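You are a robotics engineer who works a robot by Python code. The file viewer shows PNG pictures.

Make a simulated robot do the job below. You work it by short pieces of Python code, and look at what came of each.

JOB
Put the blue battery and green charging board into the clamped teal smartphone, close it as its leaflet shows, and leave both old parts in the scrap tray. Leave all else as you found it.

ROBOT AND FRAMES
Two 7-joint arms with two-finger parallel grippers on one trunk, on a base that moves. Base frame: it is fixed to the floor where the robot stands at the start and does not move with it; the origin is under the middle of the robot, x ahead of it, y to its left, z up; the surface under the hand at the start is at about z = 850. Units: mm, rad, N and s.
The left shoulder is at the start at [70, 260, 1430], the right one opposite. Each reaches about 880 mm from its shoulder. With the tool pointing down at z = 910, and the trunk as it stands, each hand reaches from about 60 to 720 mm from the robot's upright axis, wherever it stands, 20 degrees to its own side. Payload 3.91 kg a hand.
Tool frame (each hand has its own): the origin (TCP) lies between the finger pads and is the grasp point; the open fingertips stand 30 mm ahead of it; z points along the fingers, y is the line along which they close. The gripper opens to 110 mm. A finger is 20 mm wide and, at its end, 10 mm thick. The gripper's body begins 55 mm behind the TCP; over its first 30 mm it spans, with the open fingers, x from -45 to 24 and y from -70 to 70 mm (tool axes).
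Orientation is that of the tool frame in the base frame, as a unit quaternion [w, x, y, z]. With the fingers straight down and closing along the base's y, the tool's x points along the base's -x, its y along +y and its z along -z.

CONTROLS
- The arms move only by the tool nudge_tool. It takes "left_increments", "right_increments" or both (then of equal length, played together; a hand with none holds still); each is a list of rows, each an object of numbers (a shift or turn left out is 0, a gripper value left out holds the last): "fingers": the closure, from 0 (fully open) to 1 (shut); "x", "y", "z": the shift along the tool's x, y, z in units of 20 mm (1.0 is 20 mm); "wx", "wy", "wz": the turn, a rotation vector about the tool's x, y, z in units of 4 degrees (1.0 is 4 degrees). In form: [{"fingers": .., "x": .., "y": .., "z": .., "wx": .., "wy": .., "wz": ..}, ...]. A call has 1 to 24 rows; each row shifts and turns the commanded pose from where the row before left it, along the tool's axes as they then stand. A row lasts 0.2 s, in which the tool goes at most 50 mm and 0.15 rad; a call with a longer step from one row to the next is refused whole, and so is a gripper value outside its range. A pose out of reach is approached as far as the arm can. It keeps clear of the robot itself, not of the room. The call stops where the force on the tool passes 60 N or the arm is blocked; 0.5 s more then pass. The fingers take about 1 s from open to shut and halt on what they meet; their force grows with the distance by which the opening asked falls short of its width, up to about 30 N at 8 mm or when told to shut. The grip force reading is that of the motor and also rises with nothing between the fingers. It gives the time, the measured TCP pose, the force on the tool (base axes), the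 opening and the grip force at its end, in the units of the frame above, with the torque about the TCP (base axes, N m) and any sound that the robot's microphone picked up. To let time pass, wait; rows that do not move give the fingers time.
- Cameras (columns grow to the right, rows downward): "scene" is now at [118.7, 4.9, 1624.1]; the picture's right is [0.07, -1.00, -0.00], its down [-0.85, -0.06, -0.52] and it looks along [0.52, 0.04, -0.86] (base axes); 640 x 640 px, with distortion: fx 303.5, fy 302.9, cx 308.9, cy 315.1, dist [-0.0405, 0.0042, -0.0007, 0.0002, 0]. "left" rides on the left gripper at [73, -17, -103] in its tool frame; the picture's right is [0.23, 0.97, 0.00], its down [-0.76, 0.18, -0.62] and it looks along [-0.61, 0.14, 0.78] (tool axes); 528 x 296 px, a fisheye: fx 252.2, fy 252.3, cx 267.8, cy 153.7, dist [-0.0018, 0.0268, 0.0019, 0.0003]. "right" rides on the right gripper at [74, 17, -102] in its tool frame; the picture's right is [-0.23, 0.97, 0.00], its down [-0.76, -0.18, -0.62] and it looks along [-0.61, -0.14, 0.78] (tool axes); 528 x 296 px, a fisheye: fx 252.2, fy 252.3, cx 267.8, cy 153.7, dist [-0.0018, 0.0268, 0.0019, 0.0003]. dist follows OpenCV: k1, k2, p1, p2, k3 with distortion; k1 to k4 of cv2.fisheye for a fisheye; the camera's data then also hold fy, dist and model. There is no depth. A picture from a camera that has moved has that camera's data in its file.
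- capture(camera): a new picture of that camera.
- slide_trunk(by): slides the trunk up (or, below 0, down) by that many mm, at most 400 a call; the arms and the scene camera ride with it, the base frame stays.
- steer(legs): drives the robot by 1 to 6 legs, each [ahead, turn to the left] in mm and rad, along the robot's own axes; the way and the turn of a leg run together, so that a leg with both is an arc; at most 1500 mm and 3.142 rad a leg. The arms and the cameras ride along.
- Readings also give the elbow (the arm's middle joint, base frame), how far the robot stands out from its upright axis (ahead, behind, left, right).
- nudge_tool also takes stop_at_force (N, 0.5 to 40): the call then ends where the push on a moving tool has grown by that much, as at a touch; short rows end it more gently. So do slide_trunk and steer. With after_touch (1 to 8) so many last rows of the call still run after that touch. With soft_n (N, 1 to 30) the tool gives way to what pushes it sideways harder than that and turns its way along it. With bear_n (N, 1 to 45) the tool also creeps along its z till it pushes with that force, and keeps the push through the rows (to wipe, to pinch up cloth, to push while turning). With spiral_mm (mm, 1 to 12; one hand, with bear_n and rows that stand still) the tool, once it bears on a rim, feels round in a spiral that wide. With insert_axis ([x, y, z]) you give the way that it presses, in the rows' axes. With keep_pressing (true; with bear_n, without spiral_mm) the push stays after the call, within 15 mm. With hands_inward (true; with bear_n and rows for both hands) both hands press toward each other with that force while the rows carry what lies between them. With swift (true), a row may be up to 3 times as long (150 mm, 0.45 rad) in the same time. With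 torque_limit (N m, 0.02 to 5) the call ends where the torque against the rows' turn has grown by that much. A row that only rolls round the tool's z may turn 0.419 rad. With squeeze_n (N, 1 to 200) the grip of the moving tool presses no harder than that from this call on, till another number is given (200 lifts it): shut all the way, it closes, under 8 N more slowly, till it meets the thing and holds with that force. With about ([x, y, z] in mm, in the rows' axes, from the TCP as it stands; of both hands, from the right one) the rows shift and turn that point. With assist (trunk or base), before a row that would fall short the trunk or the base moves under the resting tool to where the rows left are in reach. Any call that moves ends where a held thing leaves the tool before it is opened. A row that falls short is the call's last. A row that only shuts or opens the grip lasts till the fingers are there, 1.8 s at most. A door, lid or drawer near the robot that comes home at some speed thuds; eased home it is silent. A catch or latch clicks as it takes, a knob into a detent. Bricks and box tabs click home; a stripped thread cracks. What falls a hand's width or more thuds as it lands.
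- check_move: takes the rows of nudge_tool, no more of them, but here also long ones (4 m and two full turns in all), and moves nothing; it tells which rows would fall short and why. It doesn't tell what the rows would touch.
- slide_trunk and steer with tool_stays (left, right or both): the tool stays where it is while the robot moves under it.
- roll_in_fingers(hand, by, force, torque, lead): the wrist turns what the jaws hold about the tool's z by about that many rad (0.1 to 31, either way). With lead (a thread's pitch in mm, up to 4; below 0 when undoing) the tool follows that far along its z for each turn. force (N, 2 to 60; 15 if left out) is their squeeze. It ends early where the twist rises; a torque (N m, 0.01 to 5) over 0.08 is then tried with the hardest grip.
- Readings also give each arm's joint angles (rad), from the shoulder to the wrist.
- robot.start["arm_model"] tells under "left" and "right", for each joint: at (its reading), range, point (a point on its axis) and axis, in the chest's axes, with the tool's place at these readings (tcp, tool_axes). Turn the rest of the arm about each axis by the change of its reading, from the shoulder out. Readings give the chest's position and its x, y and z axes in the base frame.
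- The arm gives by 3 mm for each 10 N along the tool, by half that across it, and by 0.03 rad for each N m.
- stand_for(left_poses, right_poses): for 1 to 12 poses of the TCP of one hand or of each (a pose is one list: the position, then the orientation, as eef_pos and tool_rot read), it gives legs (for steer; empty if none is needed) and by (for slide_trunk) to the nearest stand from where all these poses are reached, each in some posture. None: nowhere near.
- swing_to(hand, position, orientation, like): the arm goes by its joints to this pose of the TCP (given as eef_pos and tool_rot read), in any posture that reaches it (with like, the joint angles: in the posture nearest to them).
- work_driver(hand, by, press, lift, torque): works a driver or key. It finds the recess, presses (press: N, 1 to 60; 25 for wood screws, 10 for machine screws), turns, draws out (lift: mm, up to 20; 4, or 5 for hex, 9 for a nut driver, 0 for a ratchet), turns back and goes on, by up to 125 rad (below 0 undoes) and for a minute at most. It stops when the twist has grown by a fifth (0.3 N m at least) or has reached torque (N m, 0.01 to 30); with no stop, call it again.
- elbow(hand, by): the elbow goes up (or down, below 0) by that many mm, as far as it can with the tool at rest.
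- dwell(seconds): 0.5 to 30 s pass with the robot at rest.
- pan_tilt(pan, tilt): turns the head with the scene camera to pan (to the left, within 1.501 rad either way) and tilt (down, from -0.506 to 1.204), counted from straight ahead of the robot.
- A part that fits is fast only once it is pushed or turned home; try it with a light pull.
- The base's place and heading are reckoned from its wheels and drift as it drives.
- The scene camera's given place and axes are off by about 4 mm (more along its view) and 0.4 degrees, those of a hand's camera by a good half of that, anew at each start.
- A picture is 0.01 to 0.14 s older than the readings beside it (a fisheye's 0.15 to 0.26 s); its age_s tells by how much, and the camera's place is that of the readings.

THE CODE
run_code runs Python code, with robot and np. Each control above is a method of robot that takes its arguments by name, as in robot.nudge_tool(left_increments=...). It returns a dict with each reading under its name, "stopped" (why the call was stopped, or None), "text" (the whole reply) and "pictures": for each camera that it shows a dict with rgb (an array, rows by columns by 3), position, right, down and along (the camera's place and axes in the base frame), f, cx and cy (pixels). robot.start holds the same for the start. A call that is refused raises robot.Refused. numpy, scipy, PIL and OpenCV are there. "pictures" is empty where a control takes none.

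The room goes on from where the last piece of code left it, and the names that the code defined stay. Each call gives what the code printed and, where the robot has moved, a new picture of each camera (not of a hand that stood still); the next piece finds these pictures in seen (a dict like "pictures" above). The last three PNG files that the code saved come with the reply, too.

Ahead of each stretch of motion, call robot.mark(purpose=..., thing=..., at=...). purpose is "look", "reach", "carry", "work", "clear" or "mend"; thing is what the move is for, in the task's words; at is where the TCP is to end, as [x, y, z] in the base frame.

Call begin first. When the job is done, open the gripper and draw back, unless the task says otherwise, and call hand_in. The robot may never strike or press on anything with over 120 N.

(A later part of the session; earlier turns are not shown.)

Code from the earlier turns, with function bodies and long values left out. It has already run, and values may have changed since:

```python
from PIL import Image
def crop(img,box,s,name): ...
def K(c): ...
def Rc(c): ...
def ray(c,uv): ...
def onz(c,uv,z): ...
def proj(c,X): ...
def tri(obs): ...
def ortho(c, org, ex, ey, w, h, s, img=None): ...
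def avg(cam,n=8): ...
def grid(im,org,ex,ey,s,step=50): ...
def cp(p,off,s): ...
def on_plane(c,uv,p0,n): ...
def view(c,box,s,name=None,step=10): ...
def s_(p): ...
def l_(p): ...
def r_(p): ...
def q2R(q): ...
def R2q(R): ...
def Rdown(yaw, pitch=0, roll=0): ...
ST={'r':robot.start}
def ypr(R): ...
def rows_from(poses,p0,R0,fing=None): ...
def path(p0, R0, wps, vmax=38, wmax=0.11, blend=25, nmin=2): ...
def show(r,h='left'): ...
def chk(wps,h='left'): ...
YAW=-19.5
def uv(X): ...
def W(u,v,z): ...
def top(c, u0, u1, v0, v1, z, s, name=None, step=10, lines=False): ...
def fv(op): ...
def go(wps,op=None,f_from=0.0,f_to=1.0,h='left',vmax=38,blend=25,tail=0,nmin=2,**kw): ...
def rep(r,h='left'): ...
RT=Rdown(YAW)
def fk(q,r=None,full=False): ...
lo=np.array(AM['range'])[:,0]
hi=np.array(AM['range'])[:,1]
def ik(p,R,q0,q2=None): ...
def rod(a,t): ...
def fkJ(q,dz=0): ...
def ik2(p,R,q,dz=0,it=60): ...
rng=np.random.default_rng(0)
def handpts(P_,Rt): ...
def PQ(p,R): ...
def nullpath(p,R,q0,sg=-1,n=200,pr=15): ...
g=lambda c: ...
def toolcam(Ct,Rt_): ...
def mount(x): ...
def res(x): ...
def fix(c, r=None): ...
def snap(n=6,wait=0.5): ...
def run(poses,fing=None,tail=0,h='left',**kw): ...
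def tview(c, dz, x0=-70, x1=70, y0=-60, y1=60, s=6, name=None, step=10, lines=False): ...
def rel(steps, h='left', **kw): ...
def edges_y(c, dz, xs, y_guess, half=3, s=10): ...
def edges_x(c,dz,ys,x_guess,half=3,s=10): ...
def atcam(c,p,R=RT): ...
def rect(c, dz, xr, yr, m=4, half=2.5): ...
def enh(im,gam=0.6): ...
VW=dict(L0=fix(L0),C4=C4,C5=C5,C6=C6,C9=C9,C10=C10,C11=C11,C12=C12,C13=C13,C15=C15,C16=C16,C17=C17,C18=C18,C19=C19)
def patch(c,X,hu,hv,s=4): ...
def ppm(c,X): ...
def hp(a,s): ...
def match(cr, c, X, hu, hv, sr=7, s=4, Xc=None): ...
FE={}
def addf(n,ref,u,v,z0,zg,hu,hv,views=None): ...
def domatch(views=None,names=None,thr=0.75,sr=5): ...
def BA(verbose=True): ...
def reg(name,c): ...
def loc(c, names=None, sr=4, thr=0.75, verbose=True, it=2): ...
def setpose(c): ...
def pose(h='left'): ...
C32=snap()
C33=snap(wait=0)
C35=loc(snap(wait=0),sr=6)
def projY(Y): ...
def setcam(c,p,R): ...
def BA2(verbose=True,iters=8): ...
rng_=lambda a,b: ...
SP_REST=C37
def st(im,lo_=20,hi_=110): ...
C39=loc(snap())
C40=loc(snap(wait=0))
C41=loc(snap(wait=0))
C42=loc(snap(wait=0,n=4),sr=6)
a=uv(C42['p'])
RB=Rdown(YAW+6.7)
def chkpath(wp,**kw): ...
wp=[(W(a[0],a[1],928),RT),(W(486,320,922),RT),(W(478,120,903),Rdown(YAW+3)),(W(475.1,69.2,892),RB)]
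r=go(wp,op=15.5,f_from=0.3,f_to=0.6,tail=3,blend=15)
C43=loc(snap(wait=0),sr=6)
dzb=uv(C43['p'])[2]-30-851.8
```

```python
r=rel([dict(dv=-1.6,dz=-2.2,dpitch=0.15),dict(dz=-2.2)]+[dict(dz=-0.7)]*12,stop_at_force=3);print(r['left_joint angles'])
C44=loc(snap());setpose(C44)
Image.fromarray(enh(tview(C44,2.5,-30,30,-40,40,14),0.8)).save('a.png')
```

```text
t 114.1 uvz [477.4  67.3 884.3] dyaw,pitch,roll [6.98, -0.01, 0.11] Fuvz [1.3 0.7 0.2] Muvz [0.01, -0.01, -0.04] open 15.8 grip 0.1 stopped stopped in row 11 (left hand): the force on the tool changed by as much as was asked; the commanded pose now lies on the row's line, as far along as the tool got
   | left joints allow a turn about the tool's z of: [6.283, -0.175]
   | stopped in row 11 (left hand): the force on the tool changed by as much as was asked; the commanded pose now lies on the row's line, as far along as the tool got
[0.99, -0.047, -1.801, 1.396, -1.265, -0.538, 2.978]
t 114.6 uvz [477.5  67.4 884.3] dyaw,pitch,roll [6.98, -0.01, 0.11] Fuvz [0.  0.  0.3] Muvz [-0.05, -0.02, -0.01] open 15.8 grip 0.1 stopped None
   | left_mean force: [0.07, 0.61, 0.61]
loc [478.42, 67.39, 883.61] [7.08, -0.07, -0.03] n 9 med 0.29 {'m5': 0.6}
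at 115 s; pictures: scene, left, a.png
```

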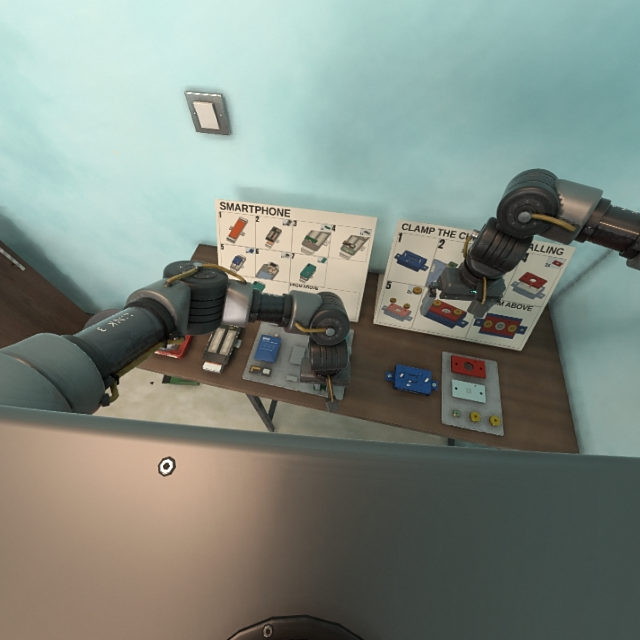

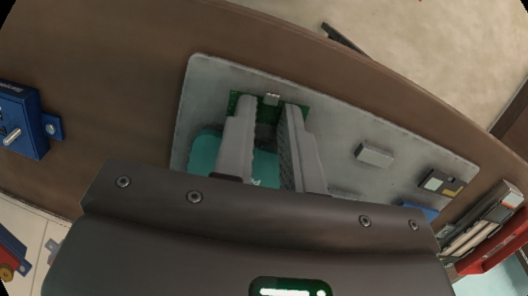

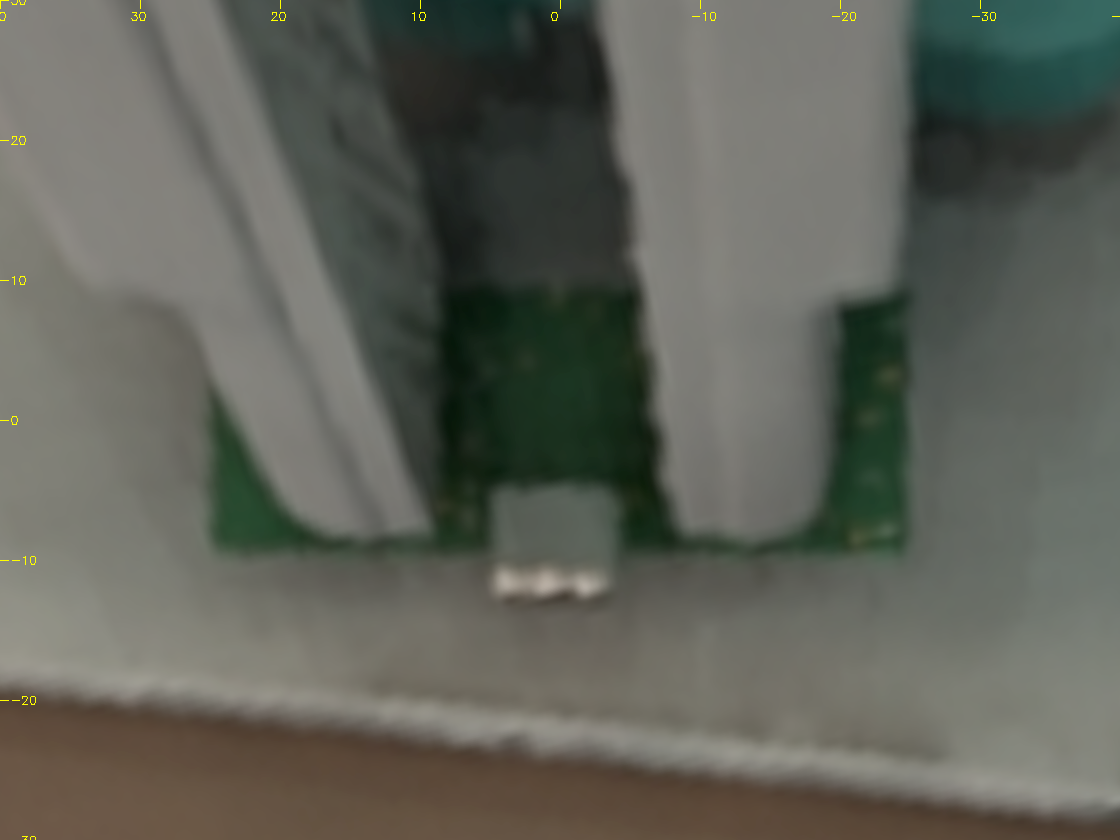

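```python
r=rel([dict(dz=0.9),dict(du=-1.8),dict(dz=-0.6),dict(),dict(op=0),dict(),dict()]);print(r['left_joint angles'])
C45=loc(snap(wait=0));setpose(C45)
Image.fromarray(enh(np.hstack([tview(c,2.5,-30,30,-40,40,10) for c in (C41,C45)]),0.7)).save('a.png')
```

```text
t 116.7 uvz [475.8  66.9 886.3] dyaw,pitch,roll [6.98, -0.01, 0.11] Fuvz [ 0.2  0.4 -0.5] Muvz [0.02, -0.0, 0.0] open 7.8 grip 29.7 stopped None
   | left_mean force: [0.04, 0.01, 0.13]
   | left joints allow a turn about the tool's z of: [6.283, -0.175]
[0.988, -0.045, -1.799, 1.405, -1.269, -0.541, 2.985]
loc [475.73, 66.55, 885.74] [7.02, 0.17, -0.28] n 11 med 0.43 {'msm2': 0.6, 'clNR': 0.6}
at 117 s; pictures: scene, left, a.png
```

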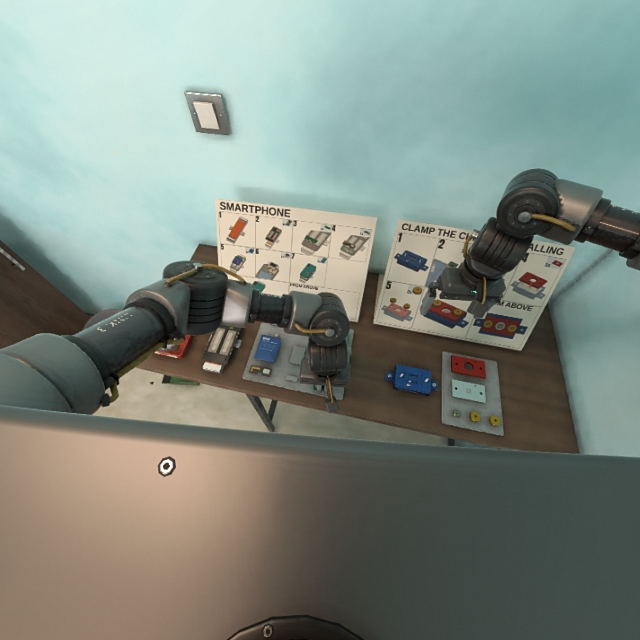

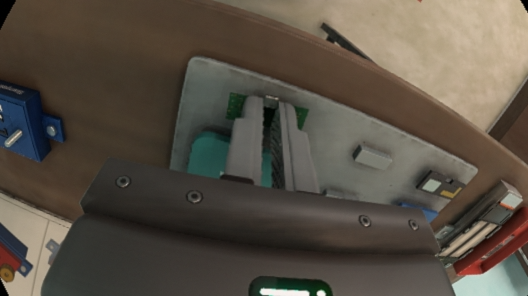

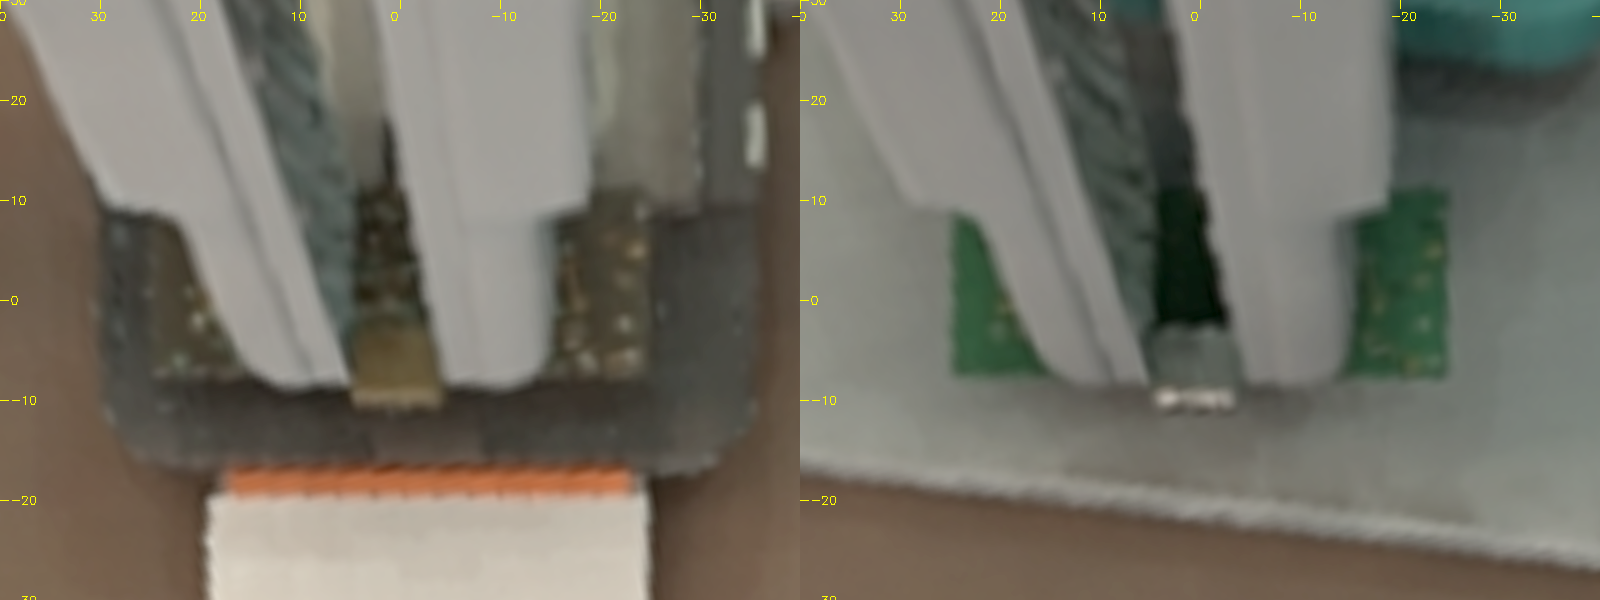

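```python
a=uv(C45['p'])
wp=[(W(a[0],a[1]+2,898),Rdown(YAW+6.5)),(W(478,125,908),Rdown(YAW+2)),(W(485.5,345,915),RT),(W(485.8,365,906.5),RT)]
assert chkpath(wp,blend=6,vmax=30)
robot.mark(purpose='carry',thing='green charging board into the phone',at=W(485.8,365.6,901).tolist())
r=go(wp,tail=3,blend=6,vmax=30)
C46=loc(snap(wait=0),sr=6);setpose(C46)
def bd(c,dz=2.5):
    o=dict(l=edges_y(c,dz,(-6,2),24.8,2),r=edges_y(c,dz,(-6,8),-24.8,2),nl=edges_x(c,dz,(17,23),-7.8,2),nr=edges_x(c,dz,(-23,-16),-7.8,2),fr=edges_x(c,dz,(-23.5,-20.5),11,2));print({k:round(float(v),2) for k,v in o.items()});return o
for c in (C41,C45,C46): bd(c)
Image.fromarray(enh(np.hstack([tview(c,2.5,-30,30,-40,40,10) for c in (C40,C46)]),0.7)).save('a.png')
```

```text
13 every row is in reach
t 120.0 uvz [486.3 366.7 907.3] dyaw,pitch,roll [-0.2, -0.04, 0.23] Fuvz [-0.5 -0.2 -0.4] Muvz [-0.02, -0.01, 0.0] open 7.8 grip 30.1 stopped None
   | left_mean force: [-0.01, -0.11, -0.13]
   | left joints allow a turn about the tool's z of: [5.585, -0.698]
loc [486.0, 366.87, 906.83] [-0.02, -0.15, 0.37] n 16 med 0.13 {'earR': 0.7}
{'l': 25.34, 'r': -24.75, 'nl': -7.75, 'nr': -7.67, 'fr': 11.37}
{'l': 24.79, 'r': -24.73, 'nl': -7.53, 'nr': -7.83, 'fr': 11.27}
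{'l': 25.23, 'r': -24.81, 'nl': -8.08, 'nr': -8.08, 'fr': 12.47}
at 120 s; pictures: scene, left, a.png
```

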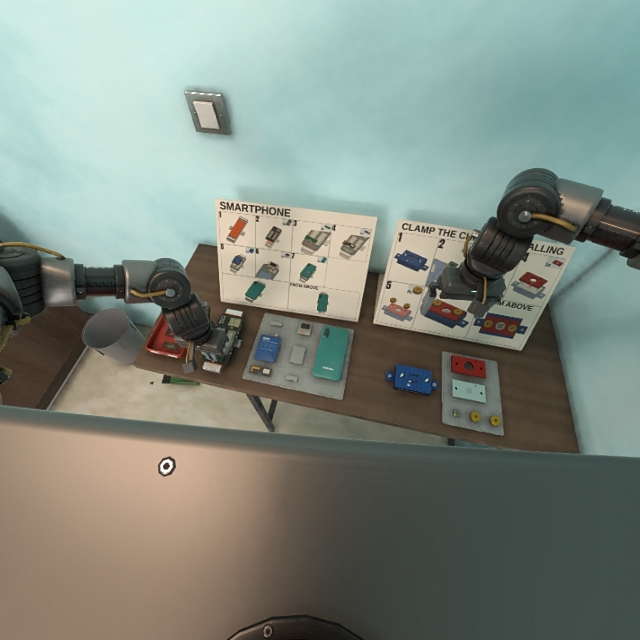

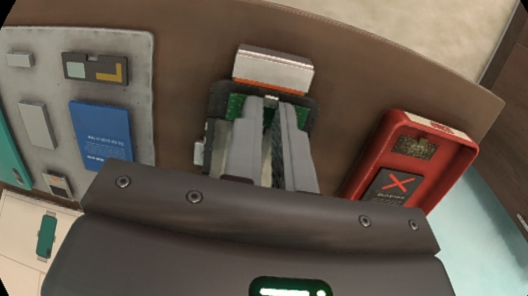

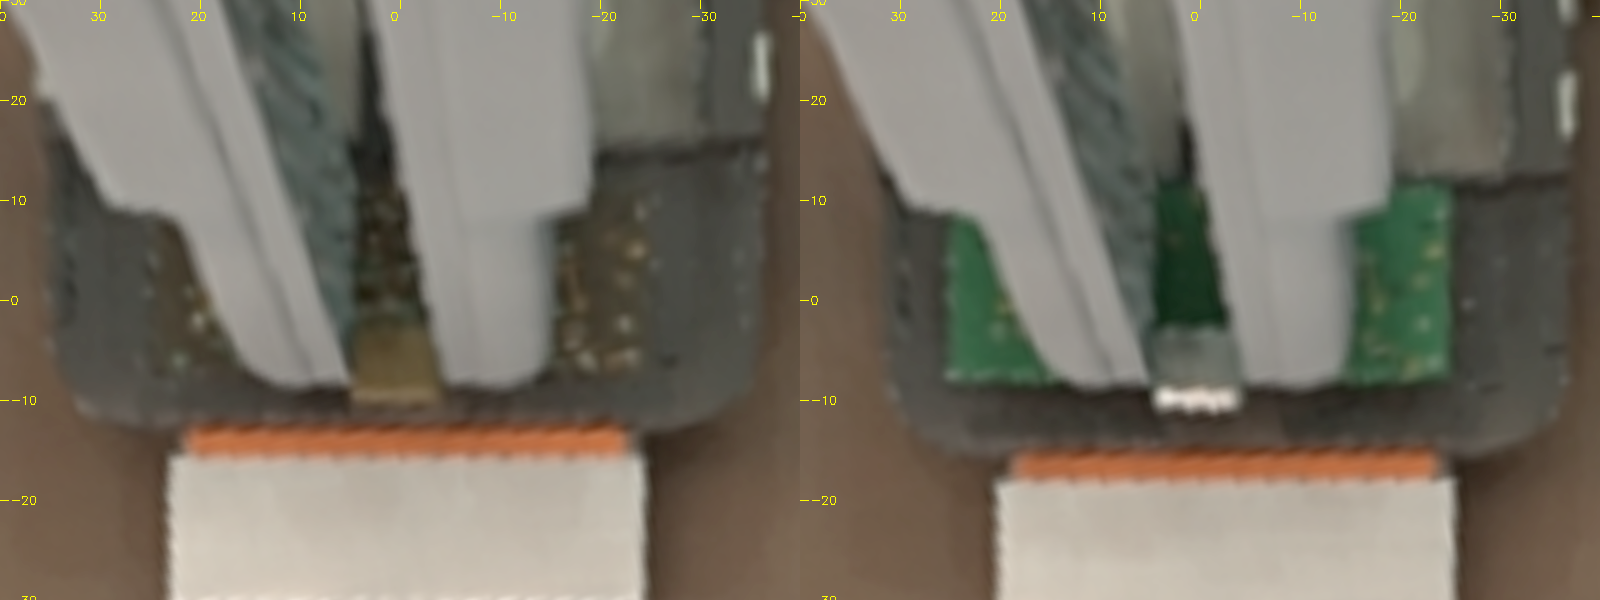

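```python
def tip(c): return uv(c['p']+c['R']@np.array([0,0,33.]))
def err(c,t,yaw=0):
    e=np.array(t[:2])-tip(c)[:2];a=np.array([YAW+yaw,0,0])-ypr(c['R']);print('err uv',np.round(e,2).tolist(),'ang',np.round(a,2).tolist(),'z %.2f'%uv(c['p'])[2]);return e,a
print(tip(C39),tip(C40))
BD_T=(485.75,365.6)
e,an=err(C46,BD_T)
r=rel([dict(du=e[0],dv=e[1]+0.15,dz=-1.2,droll=an[2]*0.7),dict(dz=-1.4),dict(),dict(),dict()])
C47=loc(snap(wait=0));setpose(C47);e,an=err(C47,BD_T)
```

```text
[486.8 365.  867.7] [485.8 365.9 868.2]
err uv [-0.16, -1.48] ang [0.02, 0.15, -0.37] z 906.83
t 121.1 uvz [485.6 363.3 902.9] dyaw,pitch,roll [-0.2, 0.04, -0.23] Fuvz [0.7 0.1 0. ] Muvz [-0.01, 0.01, -0.01] open 7.8 grip 29.5 stopped None
   | left_mean force: [-0.31, 0.03, 0.06]
   | left joints allow a turn about the tool's z of: [5.585, -0.698]
loc [485.38, 364.72, 903.12] [-0.05, -0.15, -0.13] n 17 med 0.23 {}
err uv [0.46, 0.96] ang [0.05, 0.15, 0.13] z 903.12
at 121 s; pictures: scene, left
```

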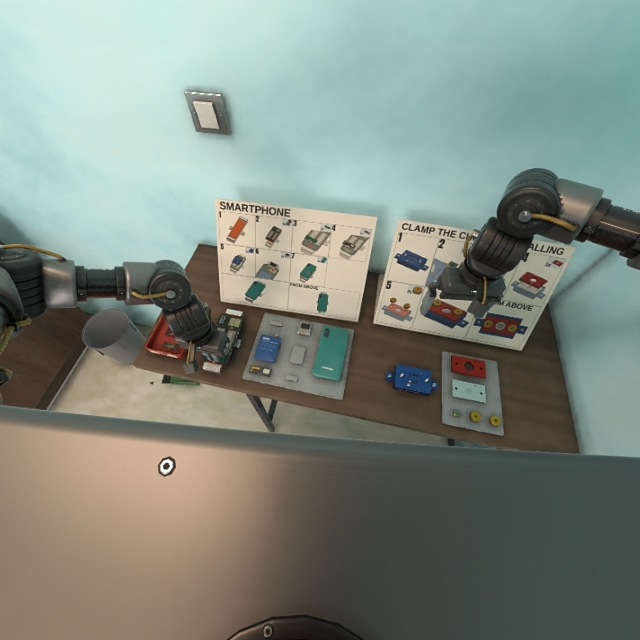

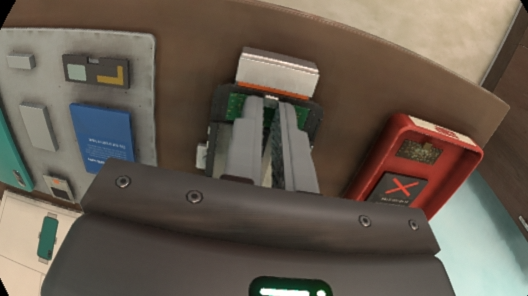

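```python
r=rel([dict(du=0.4,dv=0.8),dict(),dict(),dict()])
C48=loc(snap(wait=0));setpose(C48);e,an=err(C48,BD_T)
Image.fromarray(enh(np.hstack([tview(c,2.5,-30,30,-40,40,10) for c in (C40,C48)]),0.7)).save('a.png')
```

```text
t 122.0 uvz [485.6 366.  903.2] dyaw,pitch,roll [-0.2, 0.04, -0.23] Fuvz [-0.7 -0.2  0.4] Muvz [0.03, -0.02, -0.02] open 7.8 grip 30.1 stopped None
   | left_mean force: [0.09, 0.26, -0.66]
   | left joints allow a turn about the tool's z of: [5.585, -0.698]
loc [485.22, 366.31, 902.83] [-0.08, -0.02, -0.15] n 16 med 0.22 {'earR': 0.7}
err uv [0.54, -0.63] ang [0.08, 0.02, 0.15] z 902.83
at 122 s; pictures: scene, a.png
```

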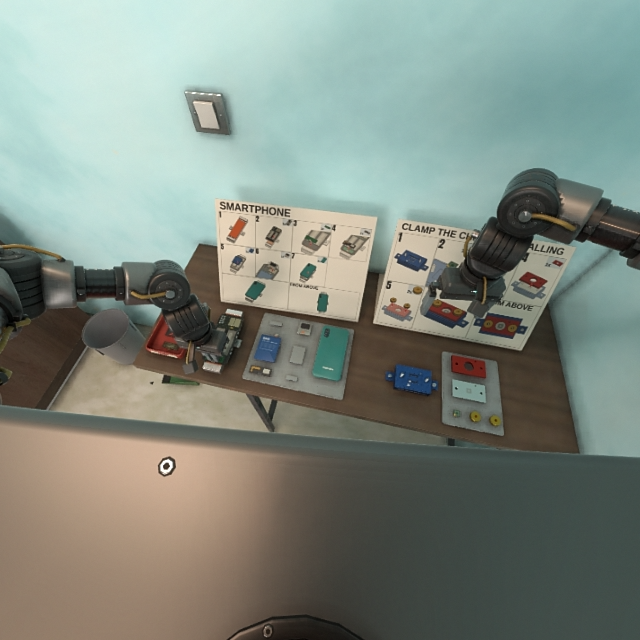

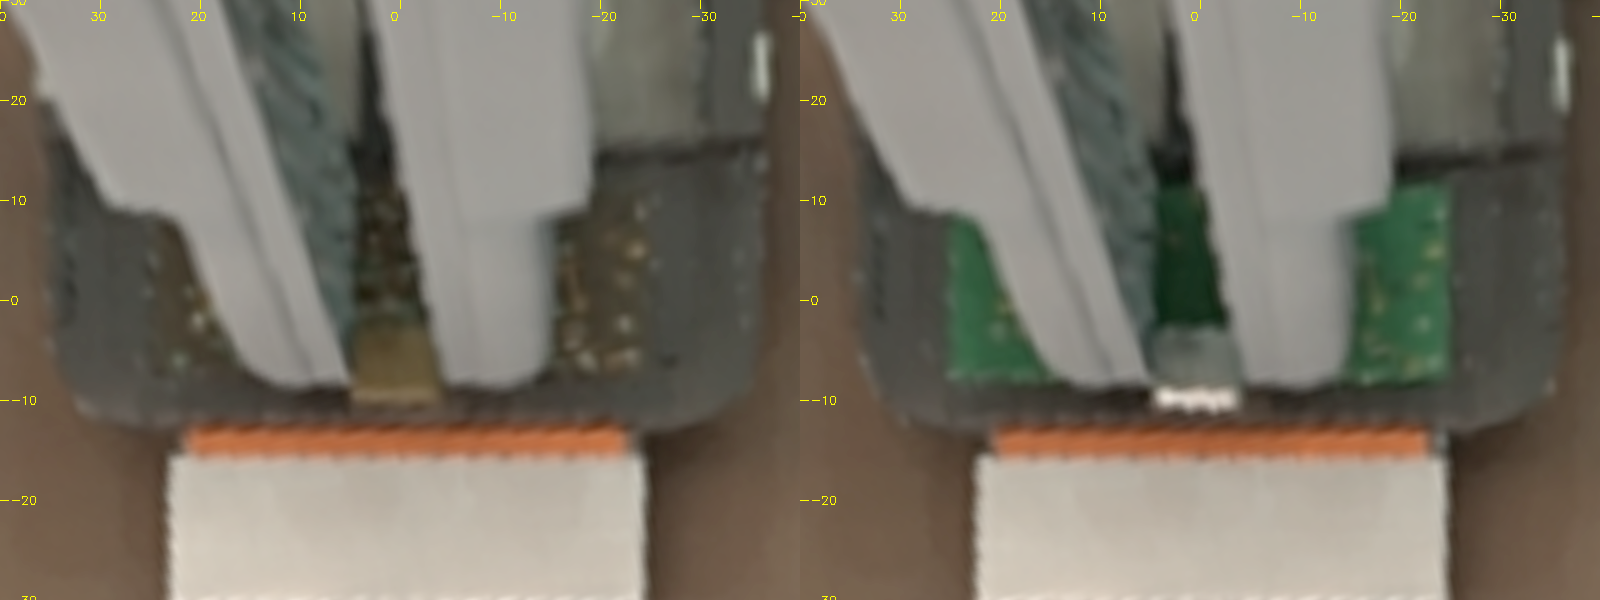

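```python
r=rel([dict(du=0.4,dv=-0.15,dz=-0.3)]+[dict(dz=-0.5)]*8,stop_at_force=4)
C49=loc(snap());setpose(C49);e,an=err(C49,BD_T);bd(C49)
Image.fromarray(enh(np.hstack([tview(c,2.5,-30,30,-40,40,10) for c in (C40,C49)]),0.7)).save('a.png')
```

```text
t 124.1 uvz [487.  365.1 902.8] dyaw,pitch,roll [-0.2, 0.04, -0.23] Fuvz [ 0.4 -1.1 -0.4] Muvz [-0.02, 0.02, -0.01] open 7.8 grip 29.7 stopped stopped in row 8 (left hand): the force on the tool changed by as much as was asked; the commanded pose now lies on the row's line, as far along as the tool got
   | left joints allow a turn about the tool's z of: [5.585, -0.698]
   | heard: snap
   | stopped in row 8 (left hand): the force on the tool changed by as much as was asked; the commanded pose now lies on the row's line, as far along as the tool got
t 124.6 uvz [486.9 365.1 902.8] dyaw,pitch,roll [-0.2, 0.17, -0.32] Fuvz [ 2.2 -1.5 -0.2] Muvz [-0.03, -0.03, 0.01] open 7.8 grip 29.5 stopped None
   | left_mean force: [1.11, -1.69, 0.02]
loc [486.15, 365.45, 901.47] [-0.03, 0.03, -0.2] n 14 med 0.12 {'earR': 0.8}
err uv [-0.42, 0.26] ang [0.03, -0.03, 0.2] z 901.47
{'l': 24.89, 'r': -24.86, 'nl': -7.5, 'nr': -7.63, 'fr': 11.44}
at 125 s; pictures: scene, a.png
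```

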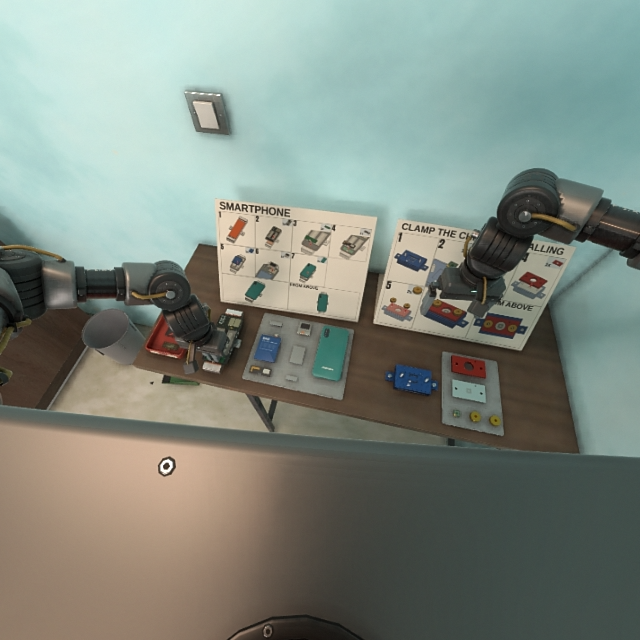

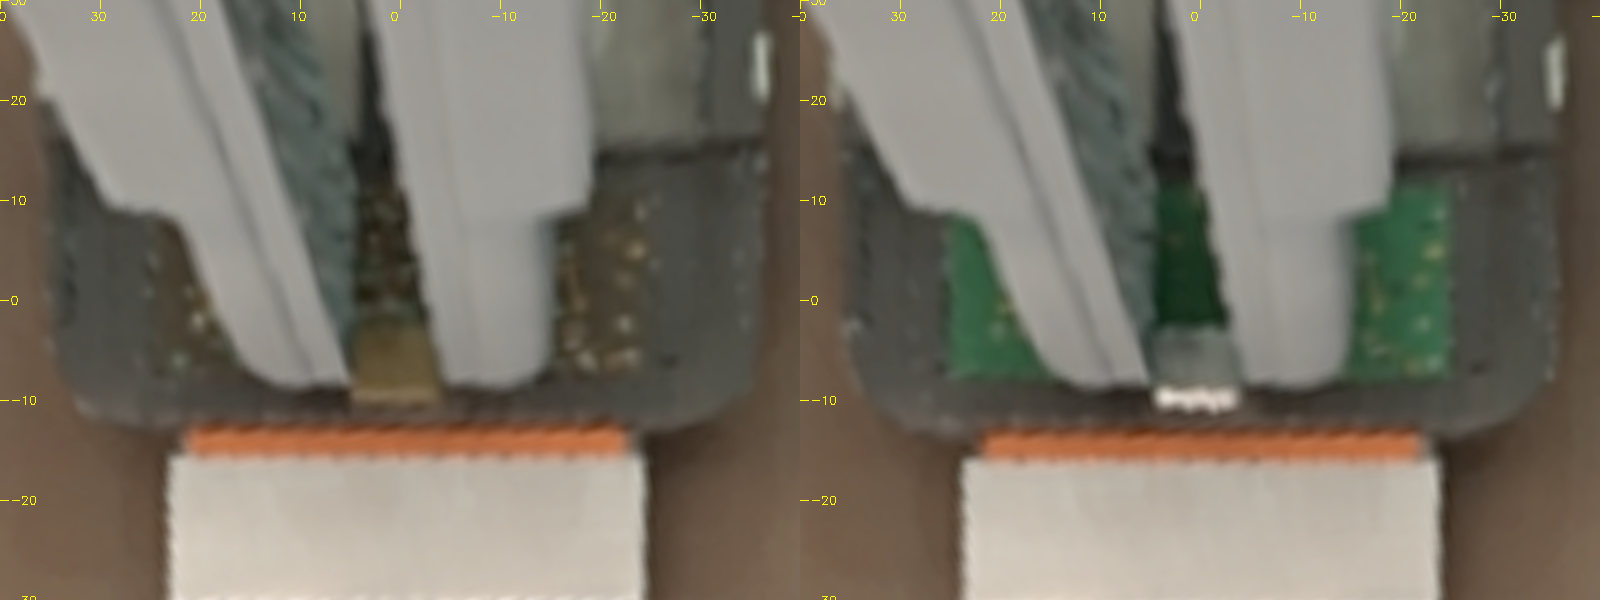

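```python
robot.mark(purpose='clear',thing='green charging board in the phone',at=W(486,365.5,912).tolist())
r=rel([dict(op=17),dict(),dict()])
C50=loc(snap(wait=0,n=4));setpose(C50);bd(C50)
a=uv(C50['p']);b=uv(SP_REST['p']);print(b)
wp=[(W(a[0],a[1],917),RT),(W(482,250,915),RT),(W(b[0]+0.5,b[1]+1,898),RT)]
robot.mark(purpose='reach',thing='speaker module',at=W(b[0]+0.5,b[1],889.5).tolist())
r=go(wp,op=66,f_from=0.2,f_to=0.7,tail=3,blend=10,vmax=28)
C51=loc(snap(wait=0),sr=6);setpose(C51)
Image.fromarray(enh(np.vstack([top(c,465,510,320,410,868.4,11) for c in (C35,C51)]),0.7)).save('a.png')
dzs=uv(C51['p'])[2]-uv(SP_REST['p'])[2]-1
Image.fromarray(enh(tview(C51,dzs,-30,30,-50,50,10),0.7)).save('b.png')
```

```text
t 125.5 uvz [485.8 365.  901.8] dyaw,pitch,roll [-0.2, 0.04, -0.23] Fuvz [ 0.6 -0.1  0.1] Muvz [0.01, -0.06, -0.02] open 17.1 grip 0.0 stopped None
   | left_mean force: [0.72, -0.85, 0.11]
   | left joints allow a turn about the tool's z of: [5.585, -0.698]
loc [484.66, 366.69, 900.86] [-0.05, 0.06, -0.23] n 14 med 0.17 {'earR': 0.8}
{'l': 23.7, 'r': -26.07, 'nl': -7.59, 'nr': -8.21, 'fr': 9.54}
[481.3 237.8 889.8]
t 127.8 uvz [483.3 234.9 899. ] dyaw,pitch,roll [0.05, -0.36, 0.05] Fuvz [-0.5  0.7 -0.5] Muvz [-0.04, 0.01, -0.07] open 65.8 grip 0.0 stopped None
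   | left_mean force: [-0.12, -0.07, -0.1]
   | left joints allow a turn about the tool's z of: [5.934, -0.349]
loc [482.98, 236.65, 897.35] [0.13, -0.57, 0.32] n 12 med 0.15 {'mb2': 0.6, 'msm1': 1.6}
at 128 s; pictures: scene, left, a.png, b.png
```

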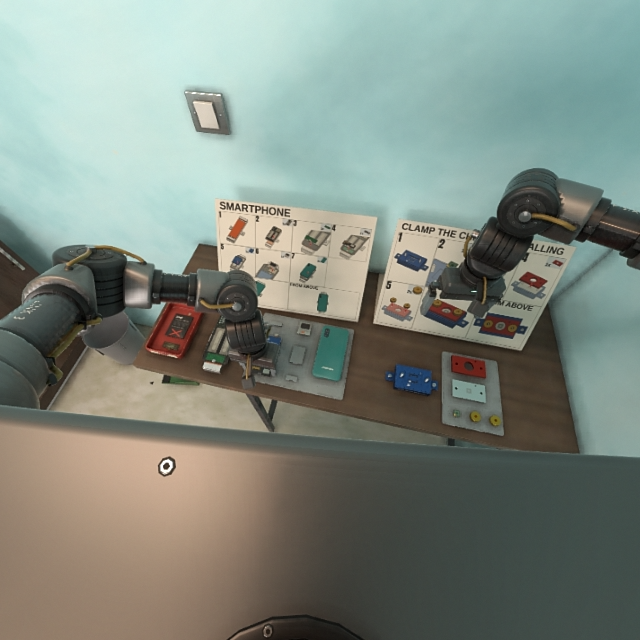

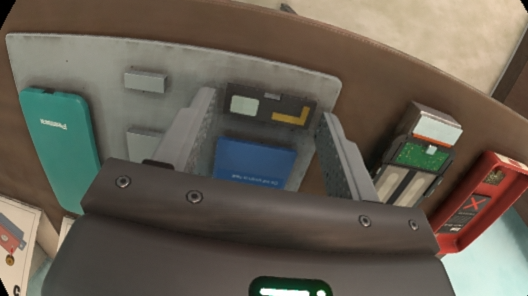

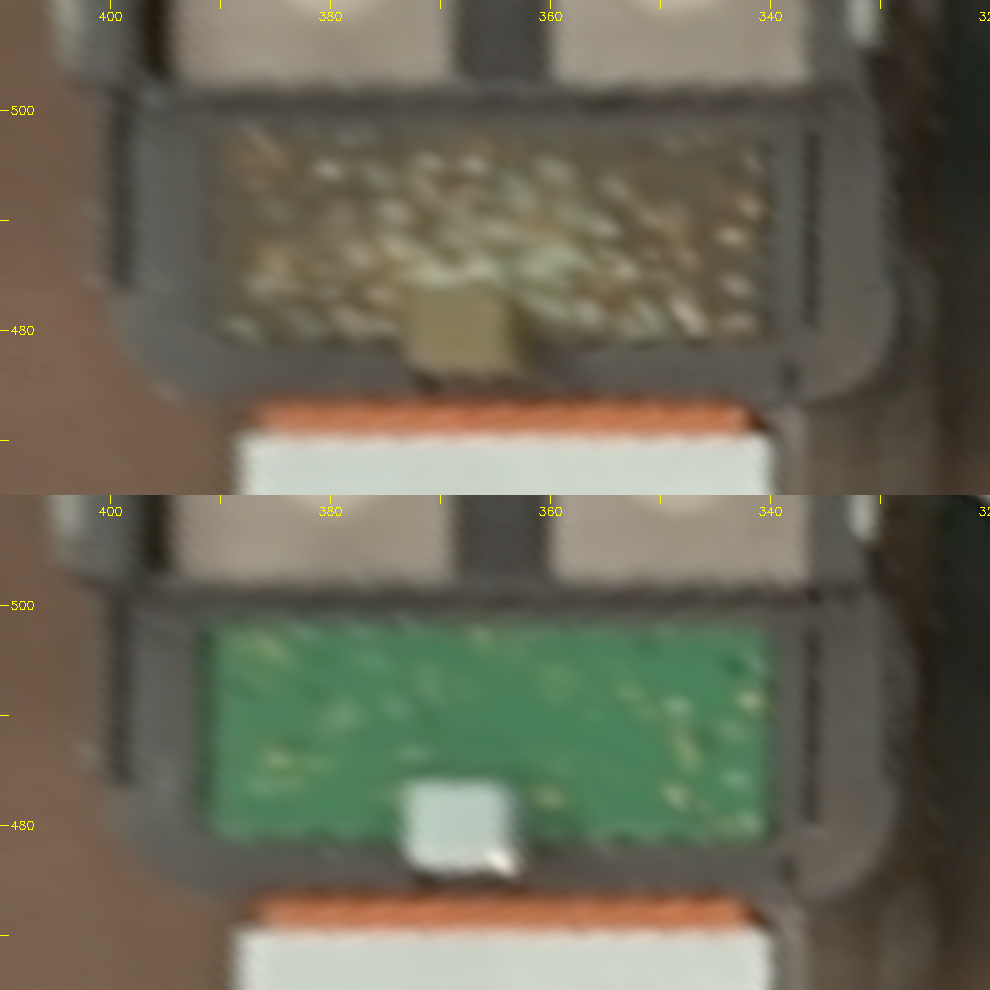

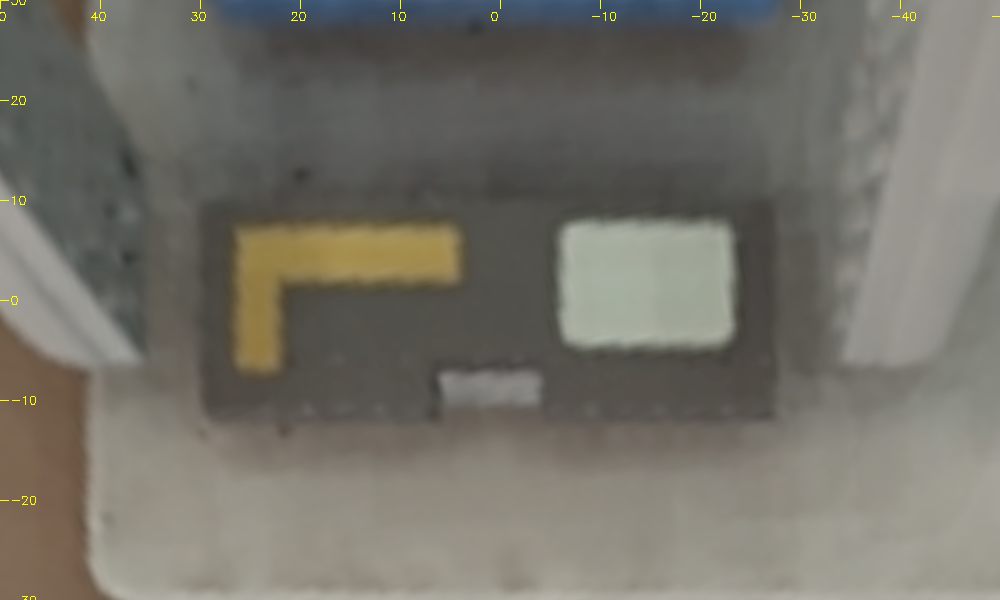

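```python
r=rel([dict(du=-1.0,dv=0.4,dz=-2.5,dpitch=0.3,droll=-0.1),dict(dz=-2.5),dict(dz=-1.5),dict(dz=-0.7),dict(),dict(),dict()])
C52=loc(snap(wait=0));setpose(C52)
o=rect(C52,uv(C52['p'])[2]-uv(SP_REST['p'])[2]-1,(-3.3,9),(-24.5,-7.3),m=2.5,half=2.2)
Image.fromarray(enh(tview(C52,-0.7,-30,30,-50,50,10),0.7)).save('a.png')
```

```text
t 129.3 uvz [481.3 237.1 891.6] dyaw,pitch,roll [-0.08, 0.09, 0.13] Fuvz [ 0.5  0.1 -0.1] Muvz [-0.0, 0.01, -0.02] open 65.8 grip 0.1 stopped None
   | left_mean force: [0.0, 0.01, 0.28]
   | left joints allow a turn about the tool's z of: [5.934, -0.349]
loc [481.09, 237.28, 891.0] [0.16, -0.07, 0.42] n 12 med 0.21 {'mb2': 2.0, 'clNL': 0.7}
{'l': -6.83, 'r': -23.98, 'f': 9.33, 'n': -2.82, 'cu': 3.26, 'cv': -15.41, 'L': 12.15, 'Wd': 17.15} [0.75, 0.46, 0.82, 0.4]
at 129 s; pictures: scene, left, a.png
```

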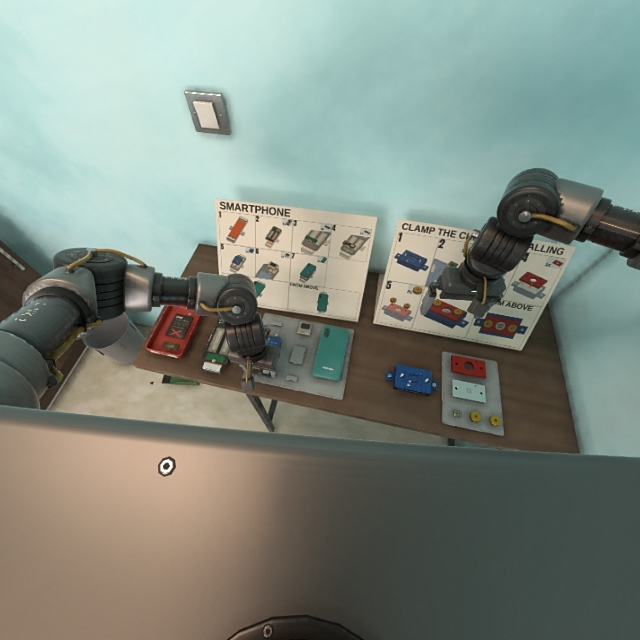

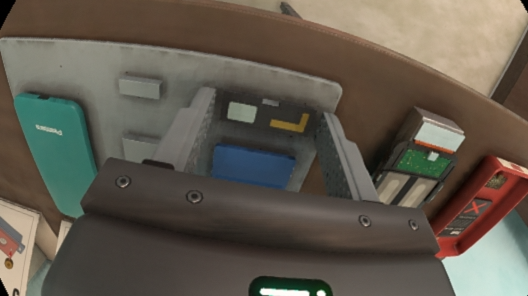

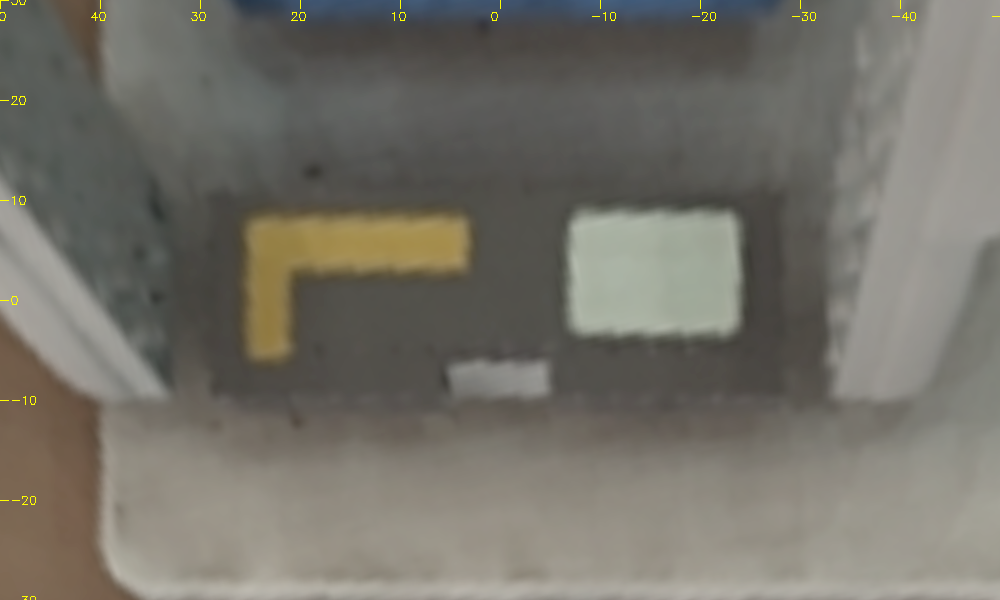

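```python
def target(c,feats,T0,sr=4):
    # hand place (u,v) and turn at which the held part's marks fall on their home places, with the TCP at height T0[2]
    d=dict(c);setcam(d,W(*T0),RT);A=[];Bq=[]
    for n in feats:
        f=FE[n];Xr=uv(onz(VW[f['ref']],f['px'],f['X'][2])[0]);m=match(VW[f['ref']],d,Xr,f['hu'],f['hv'],sr=sr)
        if m is None: print(n,'none');continue
        X=uv(onz(d,m[0],f['X'][2])[0]);A.append(X[:2]-T0[:2]);Bq.append(f['X'][:2]);print(n,np.round(X[:2]-f['X'][:2],2).tolist(),'%.2f'%m[1],end='; ')
    A=np.array(A);Bq=np.array(Bq);a=A-A.mean(0);b=Bq-Bq.mean(0)
    th=np.arctan2((a[:,0]*b[:,1]-a[:,1]*b[:,0]).sum(),(a*b).sum());sc=np.sqrt((a*a).sum()/(b*b).sum())
    t=Bq.mean(0)-A.mean(0);print('\ntarget',np.round(t,2).tolist(),'turn %.2f scale %.4f'%(np.degrees(th),sc));return t,np.degrees(th)
r=rel([dict(dz=-0.9,dv=0.2,op=61),dict(),dict(op=0),dict(),dict()])
C53=loc(snap(wait=0));setpose(C53)
zseat=901.1+uv(C53['p'])[2]-889.75;print(zseat)
target(C33,['spL','spR'],np.array([488.3,365.5,901.1]));target(C32,['spL','spR'],np.array([488.3,365.5,901.1]))
SP_T,th=target(C53,['spL','spR'],np.array([487.5,365.5,zseat]))
```

```text
t 130.9 uvz [480.9 236.4 891.7] dyaw,pitch,roll [-0.08, 0.09, 0.13] Fuvz [0.5 0.9 0.1] Muvz [0.0, 0.0, 0.01] open 57.2 grip 29.8 stopped None
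   | left_mean force: [0.13, -0.03, 0.35]
   | left joints allow a turn about the tool's z of: [5.934, -0.349]
loc [481.31, 238.06, 889.85] [0.11, 0.17, 0.12] n 12 med 0.16 {}
901.2007440824032
spL [-0.11, -0.11] 0.89; spR [-0.07, 0.18] 0.97; 
target [488.39, 365.46] turn -0.07 scale 0.9908
spL [0.07, -1.02] 0.98; spR [0.1, -1.01] 0.99; 
target [488.22, 366.52] turn -0.06 scale 0.9995
spL [-0.1, -0.07] 0.84; spR [-0.08, 0.21] 0.95; 
target [487.59, 365.43] turn -0.06 scale 0.9913
at 131 s; pictures: scene, left
```

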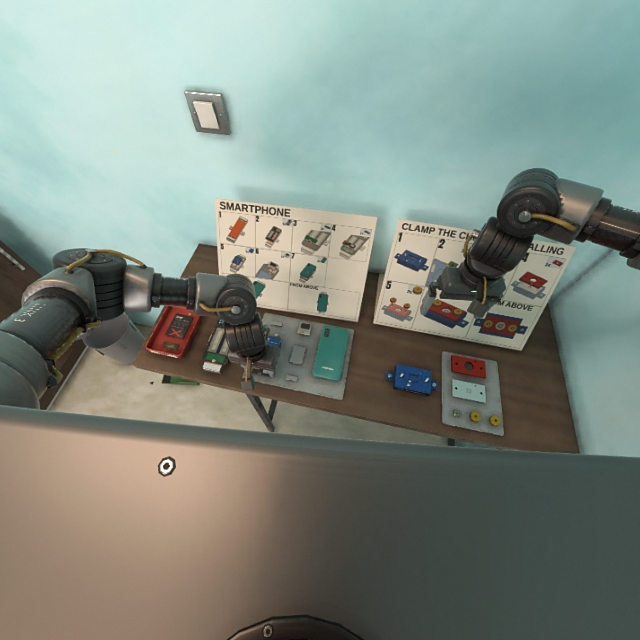

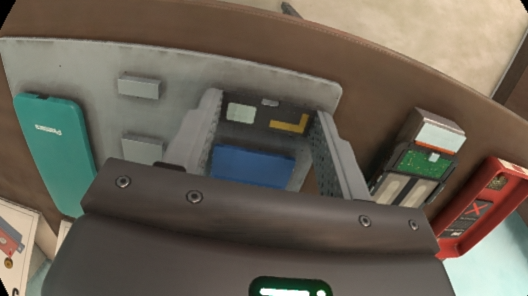

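```python
def carry(wp,down,op=None,f_from=.3,f_to=.7,tail=3,**kw):
    # flowing path that ends in a slow, straight descent
    p,R=pose();ps=path(p,R,wp,**kw);n=len(ps);pe,Re=ps[-1]
    for d in np.cumsum(down): ps.append((pe-[0,0,d],Re))
    fing=None
    if op is not None:
        f0=ST['fleft'];fing=[f0+(fv(op)-f0)*float(np.clip(((i+1)/n-f_from)/(f_to-f_from),0,1)) for i in range(len(ps))]
    t=robot.check_move(left_increments=rows_from(ps,p,R))['text'];assert 'every row' in t,t
    return run(ps,fing,tail=tail)
a=uv(C53['p'])
robot.mark(purpose='carry',thing='speaker module into the phone',at=W(SP_T[0],SP_T[1],901.2).tolist())
r=carry([(W(a[0],a[1]+1,914),RT),(W(SP_T[0],SP_T[1]-5,917),RT),(W(SP_T[0],SP_T[1],912),RT)],[3,2,1],blend=8,vmax=28)
C54=loc(snap(wait=0),sr=6);setpose(C54);e,an=err(C54,SP_T)
target(C54,['spL','spR'],np.array([487.5,365.5,zseat]))
Image.fromarray(enh(np.hstack([tview(c,-1,-30,30,-40,40,10) for c in (C33,C54)]),0.7)).save('a.png')
```

```text
t 133.8 uvz [489.1 366.2 908.2] dyaw,pitch,roll [0.05, 0.23, 0.04] Fuvz [-1.   0.2  0. ] Muvz [-0.0, 0.04, -0.03] open 57.2 grip 29.3 stopped None
   | left_mean force: [0.13, 0.08, 0.18]
   | left joints allow a turn about the tool's z of: [5.585, -0.698]
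loc [488.77, 366.44, 906.54] [0.09, 0.19, 0.06] n 19 med 0.20 {}
err uv [-1.29, -1.04] ang [-0.09, -0.19, -0.06] z 906.54
spL [-0.26, -0.07] 0.86; spR [-0.12, 0.21] 0.96; 
target [487.69, 365.43] turn -0.27 scale 0.9912
at 134 s; pictures: scene, left, a.png
```

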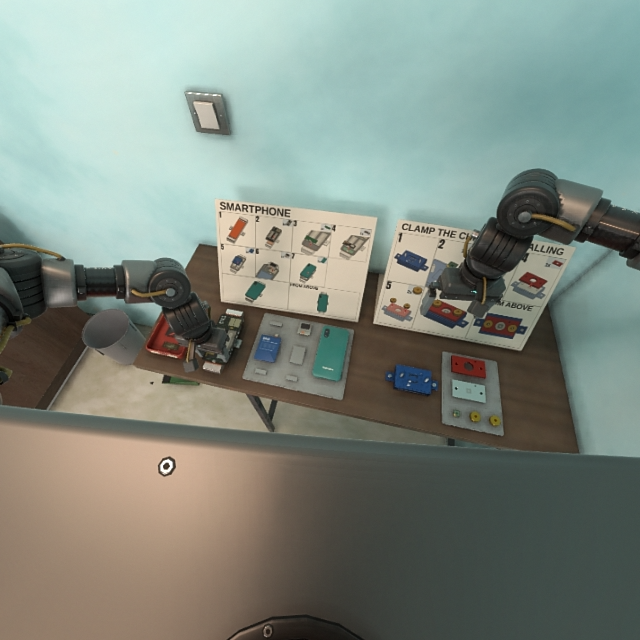

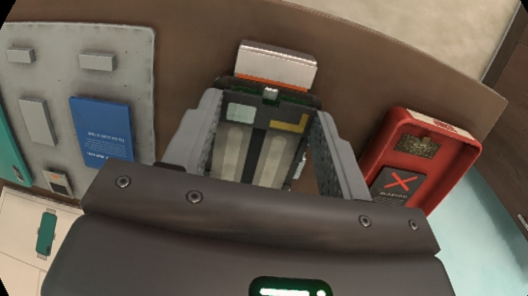

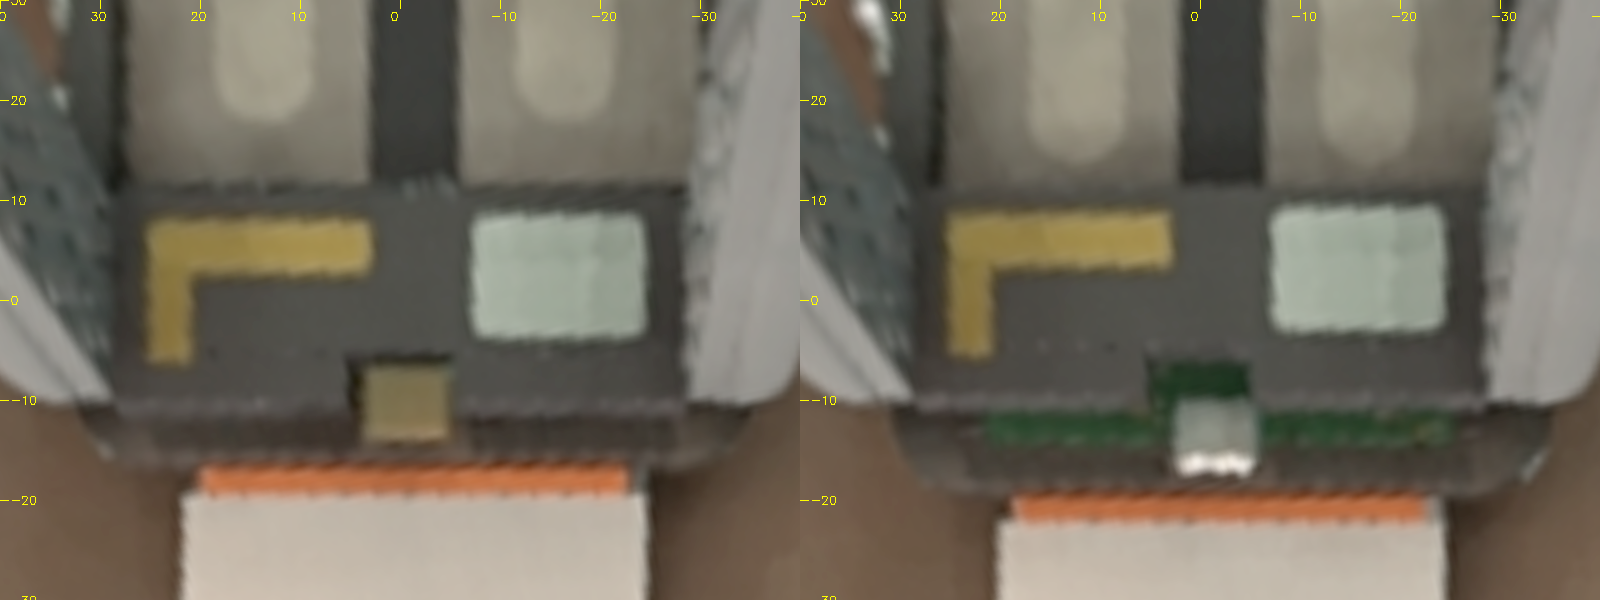

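```python
SP_T=np.array([487.65,365.45])
r=rel([dict(du=-0.8,dv=-0.55,dz=-0.8),dict(dz=-1.0),dict(),dict(),dict()])
C55=loc(snap(wait=0));setpose(C55);e,an=err(C55,SP_T)
```

```text
t 134.9 uvz [487.6 364.7 905.9] dyaw,pitch,roll [0.05, 0.23, 0.04] Fuvz [-0.1  0.1 -0.1] Muvz [-0.01, 0.01, -0.01] open 57.2 grip 29.6 stopped None
   | left_mean force: [-0.18, 0.16, 0.06]
   | left joints allow a turn about the tool's z of: [5.585, -0.698]
loc [487.27, 365.89, 904.87] [0.06, 0.17, 0.05] n 18 med 0.14 {}
err uv [0.28, -0.46] ang [-0.06, -0.17, -0.05] z 904.87
at 135 s; pictures: scene
```

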